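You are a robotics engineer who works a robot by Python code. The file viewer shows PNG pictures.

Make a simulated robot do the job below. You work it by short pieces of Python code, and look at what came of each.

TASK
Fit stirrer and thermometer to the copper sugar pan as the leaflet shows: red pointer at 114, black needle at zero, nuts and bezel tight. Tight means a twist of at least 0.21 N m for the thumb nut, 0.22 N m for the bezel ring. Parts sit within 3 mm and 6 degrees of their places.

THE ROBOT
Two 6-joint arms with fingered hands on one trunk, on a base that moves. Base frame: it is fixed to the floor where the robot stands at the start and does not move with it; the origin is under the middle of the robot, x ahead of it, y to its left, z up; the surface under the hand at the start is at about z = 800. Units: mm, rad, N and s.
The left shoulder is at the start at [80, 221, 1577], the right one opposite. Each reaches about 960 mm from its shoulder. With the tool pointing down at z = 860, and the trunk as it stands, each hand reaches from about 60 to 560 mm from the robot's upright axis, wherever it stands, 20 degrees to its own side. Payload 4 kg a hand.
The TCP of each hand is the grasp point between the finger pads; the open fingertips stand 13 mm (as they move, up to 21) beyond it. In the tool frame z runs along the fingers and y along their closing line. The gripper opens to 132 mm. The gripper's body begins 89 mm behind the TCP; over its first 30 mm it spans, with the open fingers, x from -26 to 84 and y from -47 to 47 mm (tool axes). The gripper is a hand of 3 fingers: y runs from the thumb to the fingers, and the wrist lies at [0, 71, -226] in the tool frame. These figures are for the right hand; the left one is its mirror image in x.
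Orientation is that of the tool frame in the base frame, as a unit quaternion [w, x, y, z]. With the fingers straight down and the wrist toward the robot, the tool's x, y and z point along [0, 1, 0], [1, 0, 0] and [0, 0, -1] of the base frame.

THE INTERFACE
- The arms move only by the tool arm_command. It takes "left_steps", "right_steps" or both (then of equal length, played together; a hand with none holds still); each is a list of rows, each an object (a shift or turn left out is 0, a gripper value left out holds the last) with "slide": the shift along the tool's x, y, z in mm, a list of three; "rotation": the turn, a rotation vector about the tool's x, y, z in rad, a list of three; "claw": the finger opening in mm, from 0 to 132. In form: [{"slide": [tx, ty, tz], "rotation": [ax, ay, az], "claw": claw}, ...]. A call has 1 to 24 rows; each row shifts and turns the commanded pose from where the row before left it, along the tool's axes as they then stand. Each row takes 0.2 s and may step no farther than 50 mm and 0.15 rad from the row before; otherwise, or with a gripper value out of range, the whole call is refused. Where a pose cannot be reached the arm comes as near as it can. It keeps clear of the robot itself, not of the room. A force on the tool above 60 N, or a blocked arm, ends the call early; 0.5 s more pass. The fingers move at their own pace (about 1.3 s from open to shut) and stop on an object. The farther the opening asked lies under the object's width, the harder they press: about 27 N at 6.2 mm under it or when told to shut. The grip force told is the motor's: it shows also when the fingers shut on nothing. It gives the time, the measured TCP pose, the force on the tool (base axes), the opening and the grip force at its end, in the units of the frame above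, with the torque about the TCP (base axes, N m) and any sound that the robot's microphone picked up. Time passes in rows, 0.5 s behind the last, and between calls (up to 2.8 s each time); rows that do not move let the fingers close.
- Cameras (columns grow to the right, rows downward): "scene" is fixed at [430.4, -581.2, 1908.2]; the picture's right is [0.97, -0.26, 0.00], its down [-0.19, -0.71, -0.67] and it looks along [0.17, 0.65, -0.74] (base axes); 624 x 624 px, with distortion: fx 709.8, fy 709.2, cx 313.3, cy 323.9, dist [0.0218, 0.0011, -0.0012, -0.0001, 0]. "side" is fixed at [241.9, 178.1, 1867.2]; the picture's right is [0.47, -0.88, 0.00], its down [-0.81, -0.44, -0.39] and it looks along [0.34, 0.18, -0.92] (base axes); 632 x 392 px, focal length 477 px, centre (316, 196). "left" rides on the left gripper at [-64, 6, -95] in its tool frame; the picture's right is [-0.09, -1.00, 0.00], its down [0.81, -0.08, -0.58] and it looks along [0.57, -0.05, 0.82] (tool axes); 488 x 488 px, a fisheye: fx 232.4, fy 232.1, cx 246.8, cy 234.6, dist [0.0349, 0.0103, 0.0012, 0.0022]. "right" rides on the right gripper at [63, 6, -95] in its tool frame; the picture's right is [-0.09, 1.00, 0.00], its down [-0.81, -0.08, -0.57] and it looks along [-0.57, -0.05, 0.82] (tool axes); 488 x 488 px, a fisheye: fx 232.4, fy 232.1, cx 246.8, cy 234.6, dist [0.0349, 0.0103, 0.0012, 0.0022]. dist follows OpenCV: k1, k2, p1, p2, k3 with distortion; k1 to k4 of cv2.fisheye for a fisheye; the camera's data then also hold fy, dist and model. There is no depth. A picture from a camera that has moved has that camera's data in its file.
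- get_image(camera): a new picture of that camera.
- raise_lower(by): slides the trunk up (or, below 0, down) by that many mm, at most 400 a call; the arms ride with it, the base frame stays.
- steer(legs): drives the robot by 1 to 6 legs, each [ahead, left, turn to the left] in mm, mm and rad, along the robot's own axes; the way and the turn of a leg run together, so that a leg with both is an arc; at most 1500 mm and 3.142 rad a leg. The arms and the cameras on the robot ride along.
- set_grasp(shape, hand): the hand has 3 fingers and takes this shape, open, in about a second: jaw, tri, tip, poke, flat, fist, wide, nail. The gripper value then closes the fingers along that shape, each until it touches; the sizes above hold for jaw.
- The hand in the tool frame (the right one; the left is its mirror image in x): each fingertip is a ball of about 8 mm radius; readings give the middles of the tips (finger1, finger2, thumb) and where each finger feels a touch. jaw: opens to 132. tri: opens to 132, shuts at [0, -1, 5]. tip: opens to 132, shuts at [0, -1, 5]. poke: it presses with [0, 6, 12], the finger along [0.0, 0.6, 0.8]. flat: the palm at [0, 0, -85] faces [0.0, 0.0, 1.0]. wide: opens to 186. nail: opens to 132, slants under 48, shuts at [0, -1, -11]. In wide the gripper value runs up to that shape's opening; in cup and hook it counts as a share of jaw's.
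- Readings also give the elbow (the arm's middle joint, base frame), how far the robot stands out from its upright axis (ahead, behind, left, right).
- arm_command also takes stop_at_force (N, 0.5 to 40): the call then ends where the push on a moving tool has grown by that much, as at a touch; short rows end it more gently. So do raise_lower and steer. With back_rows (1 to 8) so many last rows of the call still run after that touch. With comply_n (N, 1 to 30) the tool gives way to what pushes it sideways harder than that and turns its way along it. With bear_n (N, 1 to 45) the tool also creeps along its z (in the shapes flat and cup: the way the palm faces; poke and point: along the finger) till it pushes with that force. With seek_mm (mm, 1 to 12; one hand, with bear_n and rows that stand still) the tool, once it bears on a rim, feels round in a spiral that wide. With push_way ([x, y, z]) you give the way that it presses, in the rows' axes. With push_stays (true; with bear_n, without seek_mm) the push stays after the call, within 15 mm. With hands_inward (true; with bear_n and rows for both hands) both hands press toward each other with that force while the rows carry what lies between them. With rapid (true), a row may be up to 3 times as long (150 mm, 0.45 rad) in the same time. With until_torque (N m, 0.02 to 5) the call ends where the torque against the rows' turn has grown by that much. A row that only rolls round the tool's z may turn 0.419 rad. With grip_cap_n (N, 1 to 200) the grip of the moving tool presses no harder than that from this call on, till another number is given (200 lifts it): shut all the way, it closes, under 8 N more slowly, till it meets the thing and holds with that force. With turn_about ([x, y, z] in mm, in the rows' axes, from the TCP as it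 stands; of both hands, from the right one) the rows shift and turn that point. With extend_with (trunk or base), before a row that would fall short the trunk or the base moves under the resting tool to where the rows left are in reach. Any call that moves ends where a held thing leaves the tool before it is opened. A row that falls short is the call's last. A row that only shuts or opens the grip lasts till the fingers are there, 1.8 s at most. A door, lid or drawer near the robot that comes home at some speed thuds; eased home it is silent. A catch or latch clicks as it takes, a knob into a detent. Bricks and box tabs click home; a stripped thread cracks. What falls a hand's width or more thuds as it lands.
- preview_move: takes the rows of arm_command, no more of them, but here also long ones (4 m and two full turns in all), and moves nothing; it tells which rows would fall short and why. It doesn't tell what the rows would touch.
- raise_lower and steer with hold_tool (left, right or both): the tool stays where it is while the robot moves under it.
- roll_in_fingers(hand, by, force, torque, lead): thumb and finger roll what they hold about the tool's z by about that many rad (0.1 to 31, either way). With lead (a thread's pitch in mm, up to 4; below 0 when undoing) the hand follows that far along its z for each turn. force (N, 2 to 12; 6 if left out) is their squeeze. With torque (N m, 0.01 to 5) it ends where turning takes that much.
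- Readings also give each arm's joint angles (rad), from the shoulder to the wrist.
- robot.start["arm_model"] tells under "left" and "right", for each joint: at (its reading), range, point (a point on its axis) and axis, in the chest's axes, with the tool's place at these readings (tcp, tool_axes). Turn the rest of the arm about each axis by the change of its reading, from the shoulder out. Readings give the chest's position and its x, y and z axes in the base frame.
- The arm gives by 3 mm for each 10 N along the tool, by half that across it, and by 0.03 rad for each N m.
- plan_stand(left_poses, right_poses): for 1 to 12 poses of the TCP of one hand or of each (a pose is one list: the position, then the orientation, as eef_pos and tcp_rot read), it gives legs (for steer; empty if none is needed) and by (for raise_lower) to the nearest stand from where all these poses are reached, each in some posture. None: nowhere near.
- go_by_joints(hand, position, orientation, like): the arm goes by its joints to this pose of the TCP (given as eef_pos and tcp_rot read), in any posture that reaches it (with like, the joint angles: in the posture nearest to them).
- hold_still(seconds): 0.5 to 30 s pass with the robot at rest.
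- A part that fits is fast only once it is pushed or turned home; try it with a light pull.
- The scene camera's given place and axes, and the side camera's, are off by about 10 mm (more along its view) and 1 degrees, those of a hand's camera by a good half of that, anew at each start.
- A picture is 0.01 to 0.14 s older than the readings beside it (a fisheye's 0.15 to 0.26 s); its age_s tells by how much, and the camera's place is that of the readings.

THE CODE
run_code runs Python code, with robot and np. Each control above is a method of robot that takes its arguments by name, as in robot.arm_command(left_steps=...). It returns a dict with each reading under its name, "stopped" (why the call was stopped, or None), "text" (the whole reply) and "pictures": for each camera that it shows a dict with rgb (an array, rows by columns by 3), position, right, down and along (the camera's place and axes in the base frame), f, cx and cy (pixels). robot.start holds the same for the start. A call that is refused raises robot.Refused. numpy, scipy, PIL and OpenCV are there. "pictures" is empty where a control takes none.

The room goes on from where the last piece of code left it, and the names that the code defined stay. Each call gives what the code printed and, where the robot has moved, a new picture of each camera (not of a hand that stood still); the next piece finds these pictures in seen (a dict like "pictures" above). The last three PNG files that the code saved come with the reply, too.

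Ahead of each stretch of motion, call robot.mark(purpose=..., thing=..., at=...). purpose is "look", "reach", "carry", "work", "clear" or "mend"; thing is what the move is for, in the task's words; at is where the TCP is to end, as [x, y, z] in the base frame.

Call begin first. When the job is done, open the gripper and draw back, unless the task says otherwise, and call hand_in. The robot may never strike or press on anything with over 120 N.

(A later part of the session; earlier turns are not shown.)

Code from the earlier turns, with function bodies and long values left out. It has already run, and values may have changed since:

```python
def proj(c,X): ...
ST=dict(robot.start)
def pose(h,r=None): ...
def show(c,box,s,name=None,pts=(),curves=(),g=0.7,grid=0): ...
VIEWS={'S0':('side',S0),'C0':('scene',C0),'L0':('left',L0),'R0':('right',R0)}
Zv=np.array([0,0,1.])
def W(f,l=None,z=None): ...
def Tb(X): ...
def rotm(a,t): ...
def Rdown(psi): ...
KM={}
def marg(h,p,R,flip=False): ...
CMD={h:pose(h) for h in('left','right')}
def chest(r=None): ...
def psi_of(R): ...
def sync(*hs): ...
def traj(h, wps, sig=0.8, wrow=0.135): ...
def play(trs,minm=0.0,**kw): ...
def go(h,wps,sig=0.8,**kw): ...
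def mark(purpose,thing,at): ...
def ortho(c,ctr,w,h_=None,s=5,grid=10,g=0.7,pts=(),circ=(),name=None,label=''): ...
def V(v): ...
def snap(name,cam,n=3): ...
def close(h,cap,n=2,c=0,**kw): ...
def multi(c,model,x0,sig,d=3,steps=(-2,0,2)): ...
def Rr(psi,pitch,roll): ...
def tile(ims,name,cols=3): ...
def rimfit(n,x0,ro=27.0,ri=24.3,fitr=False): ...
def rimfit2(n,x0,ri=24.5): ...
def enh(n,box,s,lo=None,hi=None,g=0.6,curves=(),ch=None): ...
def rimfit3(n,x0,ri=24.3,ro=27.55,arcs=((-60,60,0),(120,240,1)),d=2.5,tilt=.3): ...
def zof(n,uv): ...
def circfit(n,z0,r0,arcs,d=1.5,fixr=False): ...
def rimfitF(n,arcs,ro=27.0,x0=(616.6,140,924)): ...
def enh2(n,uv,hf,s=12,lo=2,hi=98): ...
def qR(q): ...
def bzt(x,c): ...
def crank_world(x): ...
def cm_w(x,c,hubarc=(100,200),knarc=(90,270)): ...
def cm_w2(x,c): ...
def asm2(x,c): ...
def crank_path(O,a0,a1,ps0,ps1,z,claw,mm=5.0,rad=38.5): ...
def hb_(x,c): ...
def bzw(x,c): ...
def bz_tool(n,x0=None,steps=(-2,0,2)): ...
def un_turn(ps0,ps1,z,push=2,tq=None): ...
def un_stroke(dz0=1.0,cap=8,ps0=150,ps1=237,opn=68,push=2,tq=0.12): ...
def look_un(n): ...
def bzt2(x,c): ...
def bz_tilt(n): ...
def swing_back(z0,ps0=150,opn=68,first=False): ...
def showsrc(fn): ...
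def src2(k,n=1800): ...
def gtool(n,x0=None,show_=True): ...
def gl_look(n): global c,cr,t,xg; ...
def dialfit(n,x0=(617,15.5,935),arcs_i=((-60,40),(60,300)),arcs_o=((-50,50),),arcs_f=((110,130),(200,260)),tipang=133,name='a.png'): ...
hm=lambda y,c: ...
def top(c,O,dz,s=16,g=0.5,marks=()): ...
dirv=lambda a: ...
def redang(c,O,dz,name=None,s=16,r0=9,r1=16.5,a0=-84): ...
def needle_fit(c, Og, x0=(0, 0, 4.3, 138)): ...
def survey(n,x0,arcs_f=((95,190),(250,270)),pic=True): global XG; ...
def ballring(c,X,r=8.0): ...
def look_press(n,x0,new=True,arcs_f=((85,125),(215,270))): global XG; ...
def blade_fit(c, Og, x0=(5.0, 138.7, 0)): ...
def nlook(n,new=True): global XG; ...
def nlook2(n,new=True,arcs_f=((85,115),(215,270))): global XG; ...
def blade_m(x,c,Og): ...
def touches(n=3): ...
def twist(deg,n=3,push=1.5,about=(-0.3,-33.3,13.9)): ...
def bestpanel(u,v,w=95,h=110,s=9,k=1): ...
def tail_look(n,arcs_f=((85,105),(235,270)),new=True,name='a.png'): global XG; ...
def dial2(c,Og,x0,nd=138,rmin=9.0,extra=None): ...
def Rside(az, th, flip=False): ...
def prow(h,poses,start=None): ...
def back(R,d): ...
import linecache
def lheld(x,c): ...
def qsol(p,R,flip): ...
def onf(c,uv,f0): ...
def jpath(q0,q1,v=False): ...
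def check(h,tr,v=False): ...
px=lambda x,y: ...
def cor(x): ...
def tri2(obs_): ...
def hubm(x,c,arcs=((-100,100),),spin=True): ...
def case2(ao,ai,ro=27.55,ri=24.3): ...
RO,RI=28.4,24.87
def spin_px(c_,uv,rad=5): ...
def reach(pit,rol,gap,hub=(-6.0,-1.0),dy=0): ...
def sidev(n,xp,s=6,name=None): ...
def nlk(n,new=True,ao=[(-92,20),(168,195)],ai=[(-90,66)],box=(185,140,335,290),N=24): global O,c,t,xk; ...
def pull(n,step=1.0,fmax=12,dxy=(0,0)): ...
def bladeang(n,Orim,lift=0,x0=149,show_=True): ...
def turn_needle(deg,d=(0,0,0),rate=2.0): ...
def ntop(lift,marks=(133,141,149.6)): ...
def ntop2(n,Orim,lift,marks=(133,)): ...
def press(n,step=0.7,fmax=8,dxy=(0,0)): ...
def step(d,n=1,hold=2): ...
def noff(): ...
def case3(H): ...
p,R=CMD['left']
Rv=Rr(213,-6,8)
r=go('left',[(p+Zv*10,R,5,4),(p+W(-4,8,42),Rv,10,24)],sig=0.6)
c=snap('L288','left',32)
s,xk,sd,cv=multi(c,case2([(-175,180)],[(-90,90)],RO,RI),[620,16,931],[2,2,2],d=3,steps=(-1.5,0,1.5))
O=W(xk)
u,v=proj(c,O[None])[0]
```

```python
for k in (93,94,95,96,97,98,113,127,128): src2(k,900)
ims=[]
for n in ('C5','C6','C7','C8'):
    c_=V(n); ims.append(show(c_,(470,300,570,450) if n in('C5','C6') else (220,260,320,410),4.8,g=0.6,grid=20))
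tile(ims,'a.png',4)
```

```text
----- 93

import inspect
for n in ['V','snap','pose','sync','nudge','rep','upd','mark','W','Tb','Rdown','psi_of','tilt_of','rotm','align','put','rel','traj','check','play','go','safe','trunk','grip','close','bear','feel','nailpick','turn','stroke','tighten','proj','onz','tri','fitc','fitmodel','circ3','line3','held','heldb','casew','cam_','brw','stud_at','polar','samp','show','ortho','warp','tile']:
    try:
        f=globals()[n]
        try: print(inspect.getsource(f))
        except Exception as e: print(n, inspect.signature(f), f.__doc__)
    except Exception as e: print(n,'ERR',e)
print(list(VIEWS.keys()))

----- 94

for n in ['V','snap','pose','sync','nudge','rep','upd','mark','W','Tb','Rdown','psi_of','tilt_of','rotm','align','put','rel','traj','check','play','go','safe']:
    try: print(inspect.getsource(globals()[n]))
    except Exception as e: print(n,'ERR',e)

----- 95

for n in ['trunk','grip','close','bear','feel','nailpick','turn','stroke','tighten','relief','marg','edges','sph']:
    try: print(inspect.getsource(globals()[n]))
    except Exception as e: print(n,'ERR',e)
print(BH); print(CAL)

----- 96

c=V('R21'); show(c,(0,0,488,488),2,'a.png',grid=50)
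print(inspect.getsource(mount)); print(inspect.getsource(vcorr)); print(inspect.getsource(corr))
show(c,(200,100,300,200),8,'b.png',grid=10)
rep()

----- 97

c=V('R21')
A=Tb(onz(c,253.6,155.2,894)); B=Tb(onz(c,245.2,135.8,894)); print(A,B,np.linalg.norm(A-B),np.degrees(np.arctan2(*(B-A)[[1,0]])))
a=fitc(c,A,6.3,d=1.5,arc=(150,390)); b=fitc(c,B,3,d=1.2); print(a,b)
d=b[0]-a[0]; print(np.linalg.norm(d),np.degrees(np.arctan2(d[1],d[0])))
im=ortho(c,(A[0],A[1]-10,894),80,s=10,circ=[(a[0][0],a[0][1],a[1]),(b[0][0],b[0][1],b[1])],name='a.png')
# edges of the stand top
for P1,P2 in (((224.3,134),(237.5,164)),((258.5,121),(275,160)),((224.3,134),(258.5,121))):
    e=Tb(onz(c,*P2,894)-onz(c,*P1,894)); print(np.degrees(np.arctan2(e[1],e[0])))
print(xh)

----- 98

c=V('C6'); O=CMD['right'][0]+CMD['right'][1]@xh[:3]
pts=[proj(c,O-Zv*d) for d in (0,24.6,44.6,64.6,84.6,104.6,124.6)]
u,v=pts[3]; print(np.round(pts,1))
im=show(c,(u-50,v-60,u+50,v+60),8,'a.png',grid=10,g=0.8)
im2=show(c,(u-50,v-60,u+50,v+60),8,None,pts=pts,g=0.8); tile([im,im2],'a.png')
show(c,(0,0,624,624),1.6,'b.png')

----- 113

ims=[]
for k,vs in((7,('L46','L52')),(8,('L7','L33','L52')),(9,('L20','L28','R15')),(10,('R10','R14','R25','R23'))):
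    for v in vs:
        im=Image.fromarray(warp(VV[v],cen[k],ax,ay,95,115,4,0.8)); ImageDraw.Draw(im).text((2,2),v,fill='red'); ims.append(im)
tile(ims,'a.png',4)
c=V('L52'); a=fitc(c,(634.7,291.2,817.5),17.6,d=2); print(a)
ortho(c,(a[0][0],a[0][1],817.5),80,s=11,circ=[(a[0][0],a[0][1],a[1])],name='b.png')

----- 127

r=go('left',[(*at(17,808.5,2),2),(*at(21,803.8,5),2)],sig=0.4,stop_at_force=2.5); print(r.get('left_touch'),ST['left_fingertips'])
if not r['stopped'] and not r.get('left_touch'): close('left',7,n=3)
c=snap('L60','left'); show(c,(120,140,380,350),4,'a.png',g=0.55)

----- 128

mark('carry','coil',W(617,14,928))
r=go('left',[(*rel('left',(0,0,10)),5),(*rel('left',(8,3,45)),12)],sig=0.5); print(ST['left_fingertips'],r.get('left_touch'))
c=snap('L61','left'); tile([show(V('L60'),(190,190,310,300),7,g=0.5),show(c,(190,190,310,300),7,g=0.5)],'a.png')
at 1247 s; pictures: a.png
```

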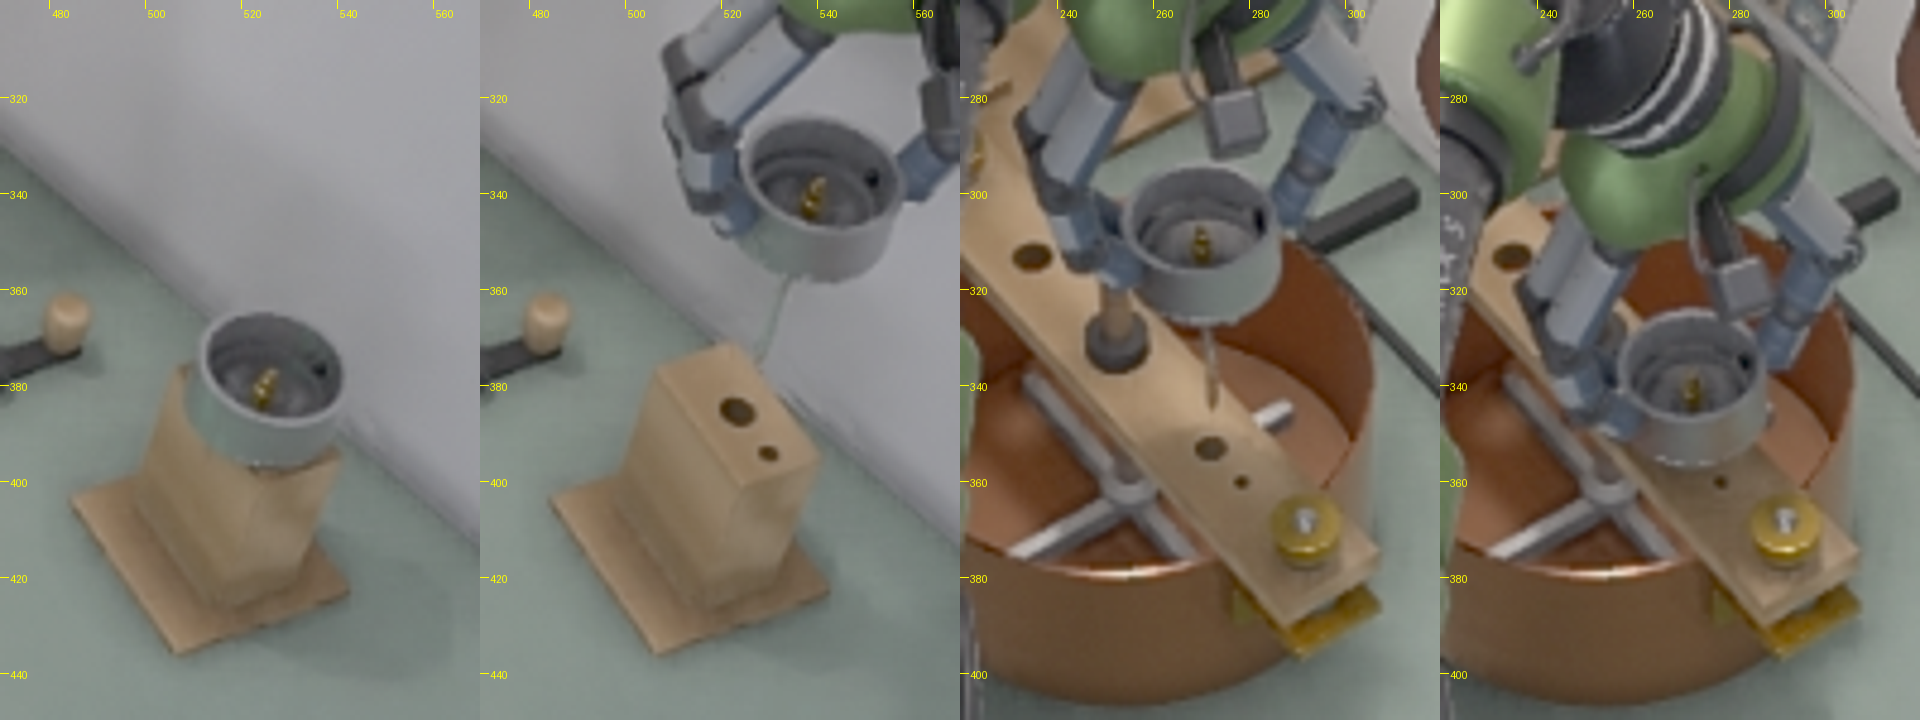

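```python
pc,Rc=chest(); print(Tb(pc),{h:Tb(pc+Rc@KM[h]['s']).round(0) for h in KM},KM['left']['l1'],KM['left']['l2'],KM['left']['L'].round(2).tolist())
PTS=[(570,-140),(570,-170),(620,-160),(680,-150),(560,-220)]
for h in ('left','right'):
    print(h,PTS)
    for ps in range(0,360,20):
        print(ps,' '.join('%5.2f'%marg(h,(W(X[0],X[1],798)-pc)@Rc,Rc.T@Rdown(ps))[0] for X in PTS),'| low trunk',' '.join('%5.2f'%marg(h,(W(X[0],X[1],898)-pc)@Rc,Rc.T@Rdown(ps))[0] for X in PTS))
cs=snap('S288','scene',4); ortho(cs,(680,50,800),700,460,2.6,grid=50,g=0.8,name='a.png') if False else ortho(V('R_259'),(660,-60,800),560,440,3.2,grid=50,g=0.8,name='a.png')
```

```text
[ 276.79   40.67 1584.1 ] {'left': array([ 355.,  258., 1585.]), 'right': array([ 351., -183., 1584.])} 376.9563104658151 344.14303712264757 [[-1.87, 1.87], [-1.15, 2.16], [0.03, 2.57], [-2.86, 2.86], [-2.01, 2.01], [-3.0, 3.0]]
left [(570, -140), (570, -170), (620, -160), (680, -150), (560, -220)]
0 -1.00 -1.00 -1.00 -1.00 -1.00 | low trunk  0.27  0.30  0.14 -1.00  0.02
20 -1.00 -1.00 -1.00 -1.00 -1.00 | low trunk  0.42  0.46  0.30  0.05  0.19
40  0.06 -1.00 -1.00 -1.00 -1.00 | low trunk  0.61  0.64  0.48  0.22  0.38
60  0.20  0.05 -1.00 -1.00 -1.00 | low trunk  0.83  0.81  0.65  0.41  0.54
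80  0.32  0.17  0.05 -1.00 -1.00 | low trunk  0.87  0.84  0.80  0.57  0.68
100  0.40  0.25  0.14 -1.00  0.01 | low trunk  0.40  0.36  0.52  0.68  0.27
120 -0.06  0.03  0.01  0.00  0.02 | low trunk -0.09 -0.04 -0.06  0.13  0.07
140  0.39  0.23  0.15  0.00 -1.00 | low trunk  0.49  0.53  0.39  0.22  0.64
160  0.30  0.14  0.07 -1.00 -1.00 | low trunk  0.69  0.66  0.77  0.68  0.59
180  0.18  0.01 -1.00 -1.00 -1.00 | low trunk  0.65  0.63  0.69  0.55  0.43
200  0.03 -1.00 -1.00 -1.00 -1.00 | low trunk  0.58  0.58  0.52  0.38  0.25
220 -1.00 -1.00 -1.00 -1.00 -1.00 | low trunk  0.40  0.41  0.34  0.20  0.07
240 -1.00 -1.00 -1.00 -1.00 -1.00 | low trunk  0.25  0.25  0.17  0.02 -1.00
260 -1.00 -1.00 -1.00 -1.00 -1.00 | low trunk  0.15  0.13  0.04 -1.00 -1.00
280 -1.00 -1.00 -1.00 -1.00 -1.00 | low trunk  0.10  0.05 -1.00 -1.00 -1.00
300 -1.00 -1.00 -1.00 -1.00 -1.00 | low trunk  0.08  0.03 -1.00 -1.00 -1.00
320 -1.00 -1.00 -1.00 -1.00 -1.00 | low trunk  0.10  0.07 -1.00 -1.00 -1.00
340 -1.00 -1.00 -1.00 -1.00 -1.00 | low trunk  0.16  0.16  0.01 -1.00 -1.00
right [(570, -140), (570, -170), (620, -160), (680, -150), (560, -220)]
0  0.20  0.19  0.20  0.27  0.20 | low trunk -0.11 -0.12 -0.13 -0.11 -0.11
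20  0.19  0.20  0.21  0.27  0.24 | low trunk -0.12 -0.10 -0.11 -0.09 -0.06
40  0.23  0.26  0.27  0.32  0.32 | low trunk -0.07 -0.03 -0.04 -0.03  0.04
60  0.31  0.36  0.36  0.40  0.44 | low trunk  0.04  0.09  0.08  0.09  0.19
80  0.44  0.49  0.50  0.53  0.60 | low trunk  0.18  0.25  0.24  0.25  0.37
100  0.60  0.67  0.68  0.69  0.81 | low trunk  0.36  0.45  0.44  0.45  0.60
120  0.80  0.82  0.89  0.81  0.76 | low trunk  0.59  0.68  0.67  0.68  0.64
140  0.79  0.76  0.88  0.92  0.72 | low trunk  0.67  0.64  0.77  0.91  0.59
160  0.75  0.72  0.84  0.87  0.49 | low trunk  0.62  0.60  0.68  0.63  0.29
180  0.51  0.09  0.13  0.14  0.48 | low trunk  0.32  0.01  0.04  0.05  0.29
200  0.40  0.71  0.60  0.50  0.72 | low trunk  0.23  0.52  0.39  0.32  0.59
220  0.74  0.75  0.86  0.97  0.76 | low trunk  0.62  0.62  0.74  0.83  0.64
240  0.79  0.80  0.91  0.88  0.81 | low trunk  0.66  0.68  0.80  0.82  0.60
260  0.83  0.74  0.78  0.76  0.61 | low trunk  0.61  0.52  0.55  0.58  0.38
280  0.62  0.55  0.58  0.62  0.44 | low trunk  0.39  0.31  0.34  0.36  0.19
300  0.45  0.40  0.42  0.47  0.32 | low trunk  0.20  0.14  0.15  0.18  0.04
320  0.33  0.29  0.31  0.36  0.24 | low trunk  0.05  0.00  0.01  0.04 -0.06
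340  0.24  0.22  0.23  0.29  0.20 | low trunk -0.06 -0.08 -0.08 -0.06 -0.11
at 1247 s; pictures: a.png
```

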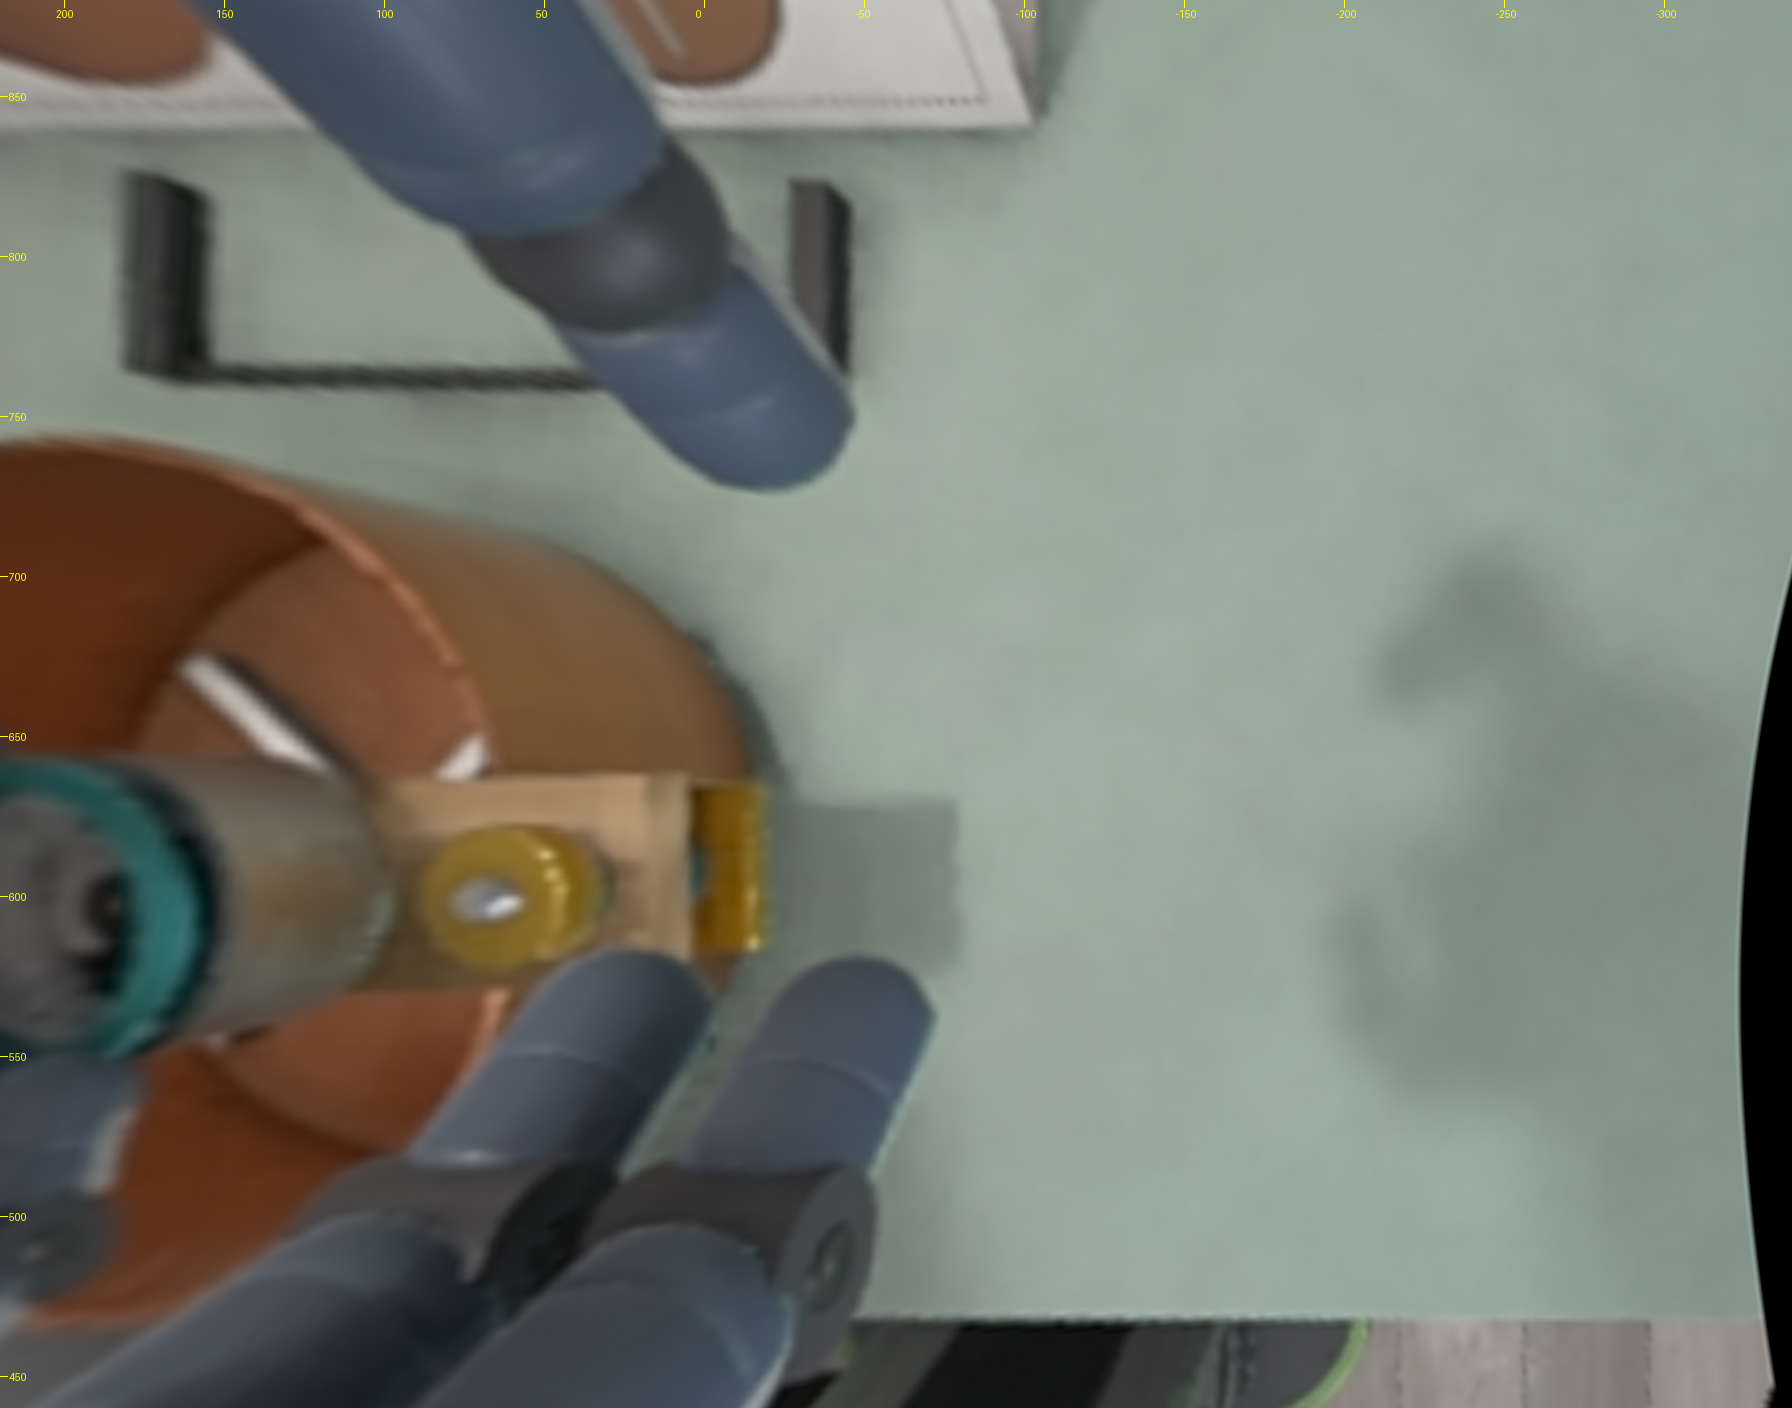

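```python
pH,RH=CMD['right'][0]-Zv*0.0,CMD['right'][1]
RIMT=(W(618.8,16.5,932.3)-pH)@RH; print('rim centre in tool',RIMT)
def case_pose(lam,phi,beta,X):
    # low side lam (table angle as the case now stands), tilt phi, opening faces beta; X = lowest point of the rim
    u=W(np.cos(np.radians(lam)),np.sin(np.radians(lam)),0); Q=rotm(Zv,np.radians(beta-lam))@rotm(np.cross(Zv,u),np.radians(phi)); R=Q@RH
    return W(X)-R@(RIMT+(u*28.3)@RH),R
HP=np.array([[a,b,c_] for a in(-21,21) for b,c_ in((44,5),(62,-22),(72,-60),(47,-89))]+[[a,b,c_] for a in(-9,9) for b,c_ in((-44,5),(-62,-22),(-72,-55))]+[[a,b,c_] for a in(-26,84) for b in(-47,47) for c_ in(-89,-119)]+[[a,71+b,-226+c_] for a in(-60,60) for b in(-60,60) for c_ in (-30,60)])
for lam in (90,115,135):
    print('lam',lam)
    for beta in range(0,360,20):
        p,R=case_pose(lam,125,beta,(640,-170,820)); out=[]
        for fl in (True,False):
            m,q=qsol(p,R,fl); out.append('%5.2f %s'%(m,None if q is None else q.round(2)))
        pts=np.array([Tb(p+R@a) for a in HP])
        print(beta,'hand z',Tb(R[:,2]).round(2),out,'low %.0f maxl %.0f'%(pts[:,2].min(),pts[:,1].max()))
```

```text
rim centre in tool [-13.24  -0.2    1.11]
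lam 90
0 hand z [-0.77 -0.   -0.64] ['-1.00 None', '-1.00 None'] low 835 maxl -39
20 hand z [-0.72 -0.26 -0.64] ['-1.00 None', '-1.00 None'] low 835 maxl 36
40 hand z [-0.59 -0.49 -0.64] ['-1.00 None', '-1.00 None'] low 835 maxl 87
60 hand z [-0.38 -0.66 -0.64] [' 0.24 [-0.58  0.22  0.73  2.14  1.47  1.15]', ' 0.24 [-0.58  0.22  0.73 -1.01 -1.47 -1.99]'] low 835 maxl 106
80 hand z [-0.13 -0.75 -0.64] [' 0.53 [-0.69  0.04  0.98  2.03  1.33  1.  ]', ' 0.53 [-0.69  0.04  0.98 -1.11 -1.33 -2.15]'] low 835 maxl 92
100 hand z [ 0.13 -0.75 -0.64] [' 0.81 [-0.77 -0.14  1.17  1.93  1.12  0.89]', ' 0.75 [-0.77 -0.14  1.17 -1.21 -1.12 -2.25]'] low 835 maxl 68
120 hand z [ 0.38 -0.66 -0.64] [' 0.85 [-0.78 -0.31  1.31  1.79  0.84  0.82]', ' 0.68 [-0.78 -0.31  1.31 -1.36 -0.84 -2.32]'] low 835 maxl 35
140 hand z [ 0.59 -0.49 -0.64] [' 0.71 [-0.63 -0.45  1.39  1.46  0.43  0.88]', ' 0.71 [-0.63 -0.45  1.39 -1.68 -0.43 -2.27]'] low 835 maxl -22
160 hand z [ 0.72 -0.26 -0.64] ['-0.11 [-0.1  -0.52  1.43 -1.26  0.36  3.11]', ' 0.63 [-0.1  -0.52  1.43  1.88 -0.36 -0.03]'] low 835 maxl -83
180 hand z [ 0.77  0.   -0.64] ['-0.13 [ 0.48 -0.46  1.4  -1.88  1.09 -3.13]', ' 0.69 [ 0.48 -0.46  1.4   1.26 -1.09  0.01]'] low 835 maxl -98
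200 hand z [ 0.72  0.26 -0.64] ['-0.00 [ 0.67 -0.33  1.32 -2.15  1.51  3.  ]', ' 0.50 [ 0.67 -0.33  1.32  0.99 -1.51 -0.14]'] low 835 maxl -118
220 hand z [ 0.59  0.49 -0.64] [' 0.16 [ 0.67 -0.16  1.19 -2.35  1.76  2.84]', ' 0.25 [ 0.67 -0.16  1.19  0.79 -1.76 -0.3 ]'] low 835 maxl -135
240 hand z [ 0.38  0.66 -0.64] [' 0.10 [ 0.6   0.01  1.01 -2.54  1.91  2.65]', ' 0.10 [ 0.6   0.01  1.01  0.6  -1.91 -0.49]'] low 835 maxl -147
260 hand z [ 0.13  0.75 -0.64] [' 0.05 [ 0.49  0.2   0.77 -2.75  1.96  2.43]', ' 0.05 [ 0.49  0.2   0.77  0.39 -1.96 -0.71]'] low 835 maxl -161
280 hand z [-0.13  0.75 -0.64] ['-0.11 [ 0.37  0.46  0.34 -2.97  1.84  2.21]', ' 0.01 [ 0.37  0.46  0.34  0.17 -1.84 -0.93]'] low 835 maxl -154
300 hand z [-0.38  0.66 -0.64] ['-1.00 None', '-1.00 None'] low 835 maxl -140
320 hand z [-0.59  0.49 -0.64] ['-1.00 None', '-1.00 None'] low 835 maxl -130
340 hand z [-0.72  0.26 -0.64] ['-1.00 None', '-1.00 None'] low 835 maxl -80
lam 115
0 hand z [-0.71 -0.41 -0.57] ['-1.00 None', '-1.00 None'] low 820 maxl 62
20 hand z [-0.53 -0.63 -0.57] ['-1.00 None', '-1.00 None'] low 820 maxl 104
40 hand z [-0.28 -0.77 -0.57] ['-1.00 None', '-1.00 None'] low 820 maxl 125
60 hand z [-0.   -0.82 -0.57] [' 0.18 [-0.78  0.16  0.65  1.82  1.52  1.47]', ' 0.18 [-0.78  0.16  0.65 -1.32 -1.52 -1.67]'] low 820 maxl 111
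80 hand z [ 0.28 -0.77 -0.57] [' 0.47 [-0.88 -0.07  0.94  1.67  1.35  1.38]', ' 0.47 [-0.88 -0.07  0.94 -1.48 -1.35 -1.76]'] low 820 maxl 73
100 hand z [ 0.53 -0.63 -0.57] [' 0.71 [-0.91 -0.26  1.11  1.45  1.11  1.4 ]', ' 0.71 [-0.91 -0.26  1.11 -1.69 -1.11 -1.74]'] low 820 maxl 35
120 hand z [ 0.71 -0.41 -0.57] [' 0.74 [-0.72 -0.41  1.2   0.92  0.76  1.65]', ' 0.65 [-0.72 -0.41  1.2  -2.22 -0.76 -1.49]'] low 820 maxl -28
140 hand z [ 0.81 -0.15 -0.57] [' 0.15 [ 0.13 -0.47  1.23 -0.9   0.79  2.85]', ' 0.62 [ 0.13 -0.47  1.23  2.24 -0.79 -0.29]'] low 820 maxl -92
160 hand z [ 0.81  0.14 -0.57] ['-0.10 [ 0.73 -0.37  1.18 -1.71  1.4   3.1 ]', ' 0.60 [ 0.73 -0.37  1.18  1.43 -1.4  -0.04]'] low 820 maxl -107
180 hand z [ 0.71  0.41 -0.57] ['-0.05 [ 0.81 -0.2   1.06 -2.    1.72  3.06]', ' 0.29 [ 0.81 -0.2   1.06  1.14 -1.72 -0.09]'] low 820 maxl -124
200 hand z [ 0.53  0.63 -0.57] [' 0.06 [ 0.74  0.    0.86 -2.22  1.91  2.94]', ' 0.10 [ 0.74  0.    0.86  0.92 -1.91 -0.2 ]'] low 820 maxl -137
220 hand z [ 0.28  0.77 -0.57] [' 0.05 [ 0.64  0.27  0.49 -2.46  1.96  2.73]', ' 0.05 [ 0.64  0.27  0.49  0.68 -1.96 -0.41]'] low 820 maxl -146
240 hand z [ 0.    0.82 -0.57] ['-1.00 None', '-1.00 None'] low 820 maxl -159
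260 hand z [-0.28  0.77 -0.57] ['-1.00 None', '-1.00 None'] low 820 maxl -158
280 hand z [-0.53  0.63 -0.57] ['-1.00 None', '-1.00 None'] low 820 maxl -143
300 hand z [-0.71  0.41 -0.57] ['-1.00 None', '-1.00 None'] low 820 maxl -121
320 hand z [-0.81  0.15 -0.57] ['-1.00 None', '-1.00 None'] low 820 maxl -56
340 hand z [-0.81 -0.14 -0.57] ['-1.00 None', '-1.00 None'] low 820 maxl 7
lam 135
0 hand z [-0.6  -0.68 -0.41] ['-1.00 None', '-1.00 None'] low 803 maxl 112
20 hand z [-0.33 -0.85 -0.41] ['-1.00 None', '-1.00 None'] low 803 maxl 126
40 hand z [-0.02 -0.91 -0.41] ['-1.00 None', '-1.00 None'] low 803 maxl 126
60 hand z [ 0.29 -0.86 -0.41] ['-1.00 None', '-1.00 None'] low 803 maxl 90
80 hand z [ 0.57 -0.71 -0.41] [' 0.15 [-1.01 -0.02  0.62  1.38  1.51  1.77]', ' 0.15 [-1.01 -0.02  0.62 -1.77 -1.51 -1.37]'] low 803 maxl 56
100 hand z [ 0.78 -0.48 -0.41] [' 0.33 [-0.96 -0.23  0.82  1.03  1.3   1.86]', ' 0.33 [-0.96 -0.23  0.82 -2.11 -1.3  -1.28]'] low 803 maxl -4
120 hand z [ 0.89 -0.18 -0.41] [' 0.40 [-0.18 -0.34  0.88 -0.16  1.1   2.44]', '-0.12 [-0.18 -0.34  0.88  2.98 -1.1  -0.7 ]'] low 803 maxl -85
140 hand z [ 0.9   0.14 -0.41] [' 0.07 [ 0.8  -0.26  0.83 -1.47  1.57  2.93]', ' 0.35 [ 0.8  -0.26  0.83  1.67 -1.57 -0.21]'] low 803 maxl -112
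160 hand z [ 0.8   0.44 -0.41] [' 0.06 [ 0.9  -0.06  0.66 -1.84  1.82  2.94]', ' 0.18 [ 0.9  -0.06  0.66  1.3  -1.82 -0.2 ]'] low 803 maxl -127
180 hand z [ 0.6   0.68 -0.41] ['-1.00 None', '-1.00 None'] low 803 maxl -137
200 hand z [ 0.33  0.85 -0.41] ['-1.00 None', '-1.00 None'] low 803 maxl -148
220 hand z [ 0.02  0.91 -0.41] ['-1.00 None', '-1.00 None'] low 803 maxl -158
240 hand z [-0.29  0.86 -0.41] ['-1.00 None', '-1.00 None'] low 803 maxl -164
260 hand z [-0.57  0.71 -0.41] ['-1.00 None', '-1.00 None'] low 803 maxl -149
280 hand z [-0.78  0.48 -0.41] ['-1.00 None', '-1.00 None'] low 803 maxl -135
300 hand z [-0.89  0.18 -0.41] ['-1.00 None', '-1.00 None'] low 803 maxl -72
320 hand z [-0.9  -0.14 -0.41] ['-1.00 None', '-1.00 None'] low 803 maxl 2
340 hand z [-0.8  -0.44 -0.41] ['-1.00 None', '-1.00 None'] low 803 maxl 72
at 1247 s; pictures: none, as the robot has not moved
```

```python
HP=np.array([[a,b,c_] for a in(-20,20) for b,c_ in((42,8),(58,-18),(70,-55),(47,-89))]+[[a,b,c_] for a in(-8,8) for b,c_ in((-42,8),(-56,-18),(-70,-50))]+[[a,b,c_] for a in(-26,84) for b in(-47,47) for c_ in(-89,-119)])
for lam in (30,50,70):
    print('lam',lam)
    for beta in range(160,380,20):
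        p,R=case_pose(lam,125,beta,(640,-170,820)); m,q=qsol(p,R,True)
        pts=np.array([Tb(p+R@a) for a in HP])
        if q is not None: print(beta,'hand z',Tb(R[:,2]).round(2),'%5.2f'%m,q.round(2),'low %.0f maxl %.0f'%(pts[:,2].min(),pts[:,1].max()),'wrist',Tb(p+R@np.array([0,71,-226])).round(0))
for dz in (0,50,100,130):
    m,q=qsol(pH+Zv*dz,RH,True); print(dz,round(m,2),q.round(2))
```

```text
lam 30
160 hand z [ 0.17 -0.95 -0.25]  0.31 [-0.83  0.05  0.8   2.15  1.15  0.07] low 810 maxl -35 wrist [550.  30. 959.]
180 hand z [ 0.49 -0.84 -0.25]  0.58 [-0.9  -0.15  1.02  2.04  0.98 -0.06] low 810 maxl -24 wrist [487. -13. 959.]
200 hand z [ 0.75 -0.62 -0.25]  0.79 [-0.88 -0.33  1.16  1.85  0.7  -0.15] low 810 maxl -27 wrist [442. -75. 959.]
220 hand z [ 0.91 -0.33 -0.25]  0.69 [-0.47 -0.46  1.22  1.01  0.17  0.16] low 810 maxl -47 wrist [ 422. -148.  959.]
240 hand z [ 0.97  0.01 -0.25]  0.71 [ 0.48 -0.44  1.22 -1.87  0.79  2.11] low 810 maxl -81 wrist [ 427. -224.  959.]
260 hand z [ 0.91  0.34 -0.25]  0.63 [ 0.79 -0.3   1.14 -2.23  1.24  1.93] low 810 maxl -117 wrist [ 458. -294.  959.]
280 hand z [ 0.74  0.63 -0.25]  0.44 [ 0.79 -0.12  0.99 -2.42  1.45  1.77] low 810 maxl -151 wrist [ 512. -348.  959.]
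300 hand z [ 0.48  0.84 -0.25]  0.26 [ 0.7   0.09  0.75 -2.58  1.55  1.59] low 810 maxl -160 wrist [ 580. -381.  959.]
lam 50
160 hand z [ 0.39 -0.8  -0.46]  0.73 [-0.81 -0.23  1.23  2.13  0.88  0.03] low 822 maxl -39 wrist [503. -26. 994.]
180 hand z [ 0.64 -0.62 -0.46]  0.76 [-0.75 -0.39  1.34  2.05  0.57 -0.16] low 822 maxl -43 wrist [462. -81. 994.]
200 hand z [ 0.81 -0.37 -0.46] -0.26 [-0.38 -0.5   1.4  -3.12  0.09 -1.74] low 822 maxl -54 wrist [ 442. -148.  994.]
220 hand z [ 0.89 -0.07 -0.46]  0.27 [ 0.32 -0.49  1.39 -2.04  0.78  2.73] low 822 maxl -79 wrist [ 447. -217.  994.]
240 hand z [ 0.86  0.24 -0.46]  0.57 [ 0.65 -0.38  1.33 -2.3   1.26  2.43] low 822 maxl -108 wrist [ 474. -280.  994.]
260 hand z [ 0.72  0.52 -0.46]  0.38 [ 0.7  -0.22  1.22 -2.48  1.52  2.22] low 822 maxl -142 wrist [ 522. -330.  994.]
280 hand z [ 0.5   0.73 -0.46]  0.22 [ 0.64 -0.04  1.05 -2.64  1.66  2.02] low 822 maxl -158 wrist [ 584. -361.  994.]
300 hand z [ 0.22  0.86 -0.46]  0.06 [ 0.54  0.15  0.82 -2.8   1.71  1.81] low 822 maxl -159 wrist [ 652. -369.  994.]
320 hand z [-0.09  0.88 -0.46] -0.10 [ 0.42  0.38  0.45 -2.97  1.63  1.6 ] low 822 maxl -149 wrist [ 719. -352.  994.]
lam 70
160 hand z [ 0.58 -0.56 -0.6 ]  0.72 [-0.65 -0.43  1.42  1.98  0.43  0.12] low 831 maxl -57 wrist [ 467.  -97. 1008.]
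180 hand z [ 0.73 -0.33 -0.6 ]  0.31 [-0.23 -0.52  1.46 -1.96  0.21 -2.69] low 831 maxl -78 wrist [ 452. -161. 1008.]
200 hand z [ 0.8  -0.06 -0.6 ] -0.05 [ 0.36 -0.49  1.45 -2.03  0.93  3.05] low 831 maxl -94 wrist [ 460. -226. 1008.]
220 hand z [ 0.77  0.22 -0.6 ]  0.21 [ 0.61 -0.37  1.38 -2.27  1.38  2.8 ] low 831 maxl -113 wrist [ 490. -284. 1008.]
240 hand z [ 0.65  0.47 -0.6 ]  0.37 [ 0.65 -0.22  1.27 -2.45  1.64  2.59] low 831 maxl -137 wrist [ 538. -328. 1008.]
260 hand z [ 0.45  0.66 -0.6 ]  0.22 [ 0.59 -0.05  1.11 -2.63  1.79  2.38] low 831 maxl -153 wrist [ 598. -353. 1008.]
280 hand z [ 0.2   0.78 -0.6 ]  0.05 [ 0.5   0.12  0.91 -2.81  1.85  2.16] low 831 maxl -161 wrist [ 663. -357. 1008.]
300 hand z [-0.08  0.8  -0.6 ] -0.13 [ 0.38  0.3   0.65 -3.    1.82  1.95] low 831 maxl -149 wrist [ 726. -337. 1008.]
0 0.84 [ 0.11 -0.25  1.19 -1.37  0.97 -0.81]
50 0.81 [ 0.11 -0.34  1.44 -1.48  0.95 -0.61]
100 0.74 [ 0.11 -0.41  1.65 -1.58  0.94 -0.43]
130 0.71 [ 0.11 -0.44  1.76 -1.64  0.95 -0.33]
at 1247 s; pictures: none, as the robot has not moved
```

```python
p,R=CMD['left']
trl=traj('left',[(W(600,50,1012),Rr(213,-3,4),16,24),(W(548,170,1015),Rdown(212),24,24)],0.8); print(check('left',trl))
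mark('mend','thermometer case',CMD['right'][0])
p,R=CMD['right']; trr=[(p+Zv*0.4,R,max(64,88-6*(k+1))) for k in range(len(trl))]
r=play({'left':trl,'right':trr},minm=0.05)
r=close('right',20,n=3); print(Tb(r['right_mean force']).round(1))
CASE_AT=(CMD['right'][0].copy(),CMD['right'][1].copy()); CASE_READ=pose('right')
c=snap('L289','left',16); cr=snap('R_289','right',12); u,v=proj(c,W([619,16,925])[None])[0]
tile([show(c,(u-60,v-60,u+60,v+60),8,g=0.6),show(c,(0,0,488,488),1.967,g=0.7)],'a.png',2)
```

```text
0.3523130680086646
left T [ 547.4  169.5 1013.4] psi -148.1 tilt 0.1 d_cmd [-0.6 -0.5 -1.6] 0.2 deg F [ 0.8 -0.1 -0.2] Tq [-0.02 -0.02  0.03] gap 23.8 grip 0.1
right T [618.8  12.2 920.7] psi 179.9 tilt 74.9 d_cmd [0.2 0.2 0.5] 0.1 deg F [-0.7 -0.3 -1.1] Tq [ 0.03  0.01 -0.01] gap 64.1 grip 0.0
right T [619.2  12.5 920.7] psi 179.9 tilt 74.9 d_cmd [0.6 0.5 0.5] 0.1 deg F [ 0.5  1.7 -0.1] Tq [-0.02 -0.    0.  ] gap 50.3 grip 20.3
[[12.9, 34.2, 5.5], [-12.2, 32.4, 4.2], [0.0, -33.2, 2.8]] [[11.2, 29.4, 6.5], [-11.2, 27.9, 3.4], [0.1, -27.5, 3.1]]
[0.1 0.3 0.1]
at 1252 s; pictures: scene, right, left, side, a.png
```

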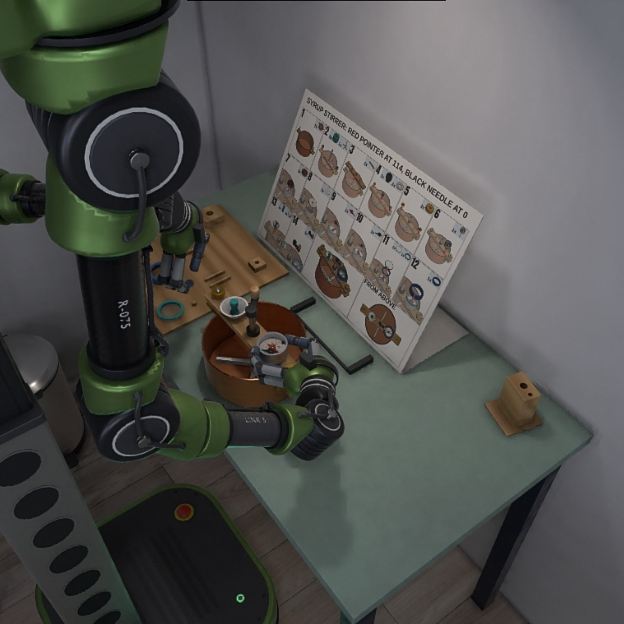

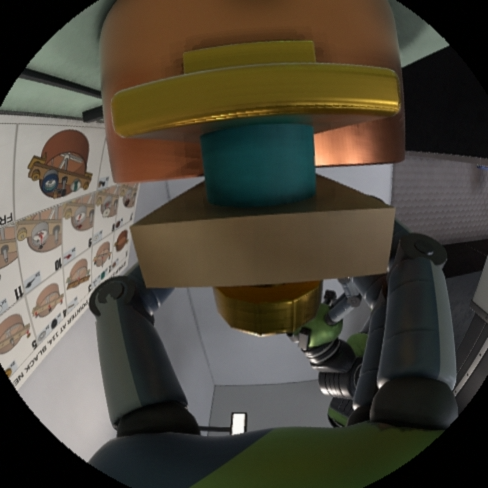

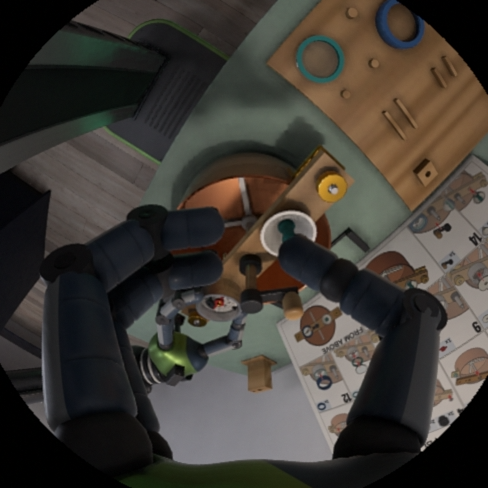

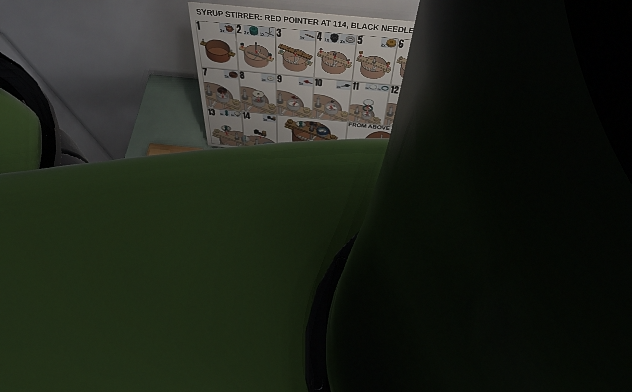

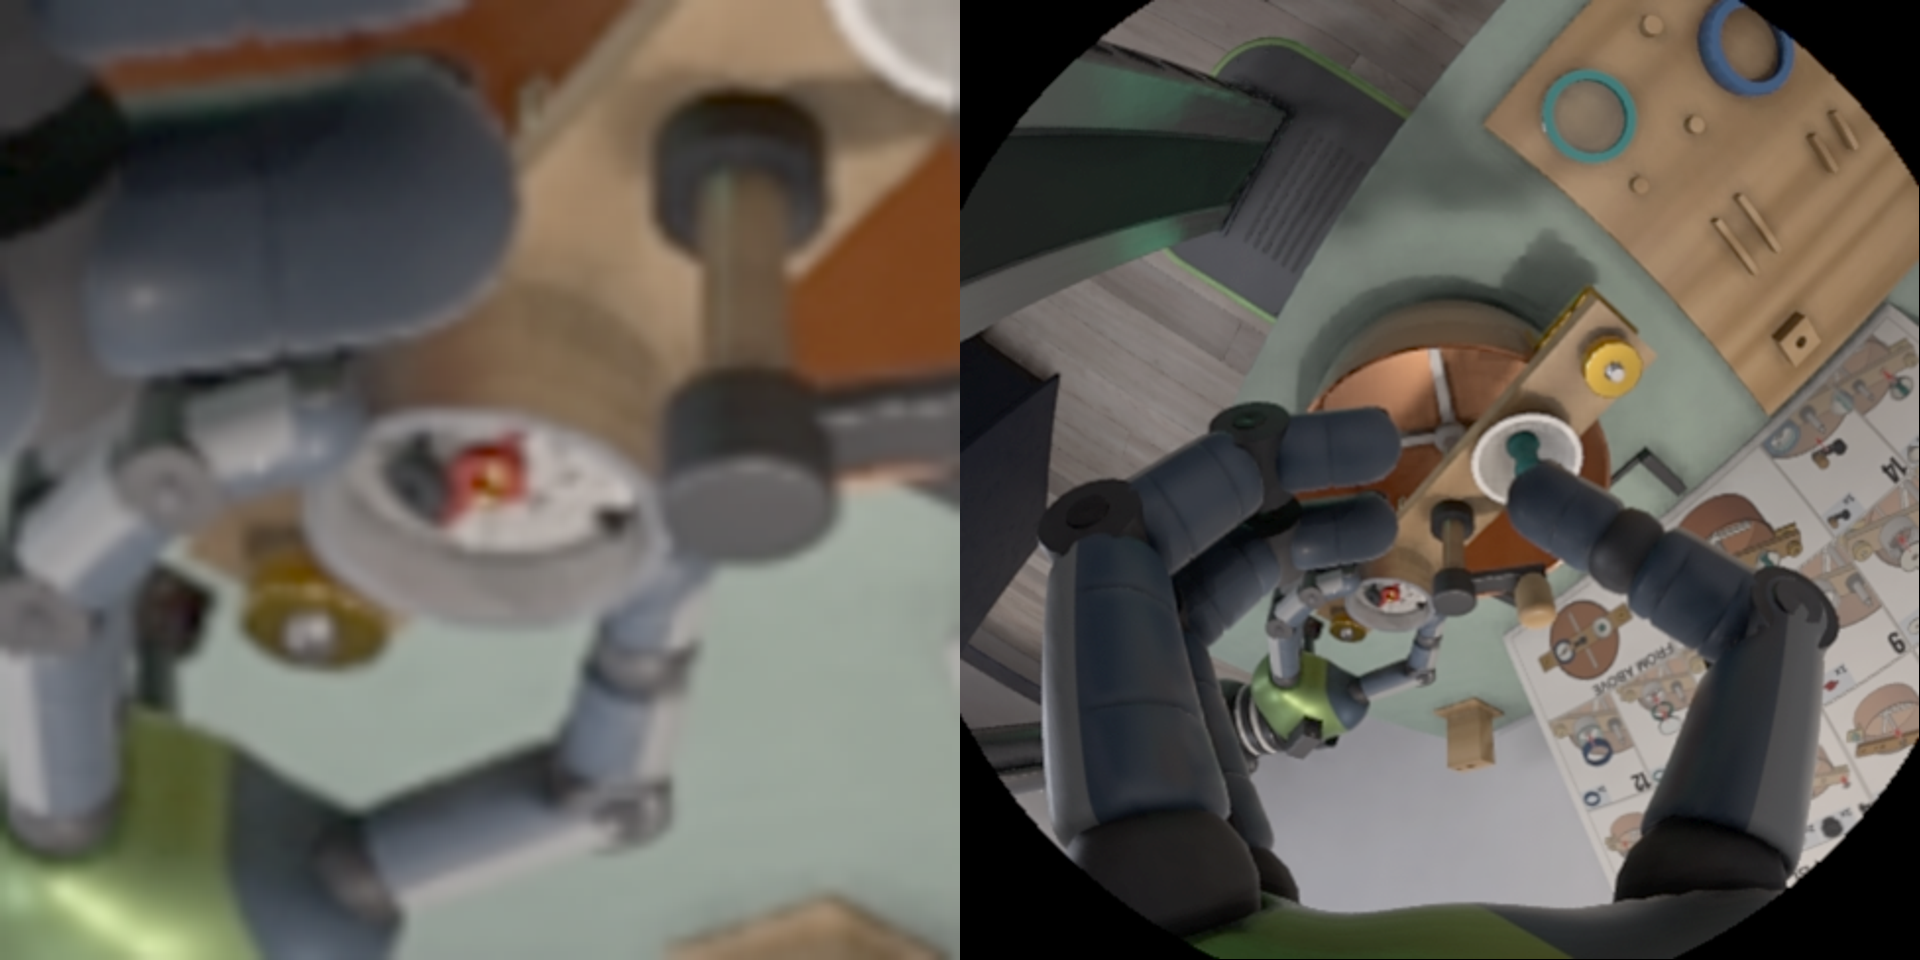

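```python
p,R=CASE_AT
mark('mend','thermometer case',p+Zv*100)
r=go('right',[(p+Zv*14,R,3,0),(p+Zv*42,R,7,0)],sig=0.5,stop_at_force=8); print(ST['right_fingertips'],r.get('right_touch'),r.get('heard'))
cr=snap('R_290','right',16); c=snap('L290','left',12); u,v=proj(c,W([619,16,945])[None])[0]
tile([show(cr,(130,90,380,340),3.84,g=0.6),show(c,(u-60,v-60,u+60,v+60),8,g=0.6)],'a.png',2)
```

```text
right T [618.7  12.5 963.4] psi 179.9 tilt 74.9 d_cmd [0.1 0.5 1.2] 0.2 deg F [ 0.1 -0.3 -0.3] Tq [-0.02 -0.01  0.02] gap 50.2 grip 20.5
[[12.9, 34.2, 5.5], [-12.2, 32.4, 4.2], [0.0, -33.2, 2.8]] [[10.9, 29.0, 5.8], [-10.7, 27.5, 3.1], [-0.8, -27.9, 2.0]] None
at 1254 s; pictures: scene, right, side, a.png
```

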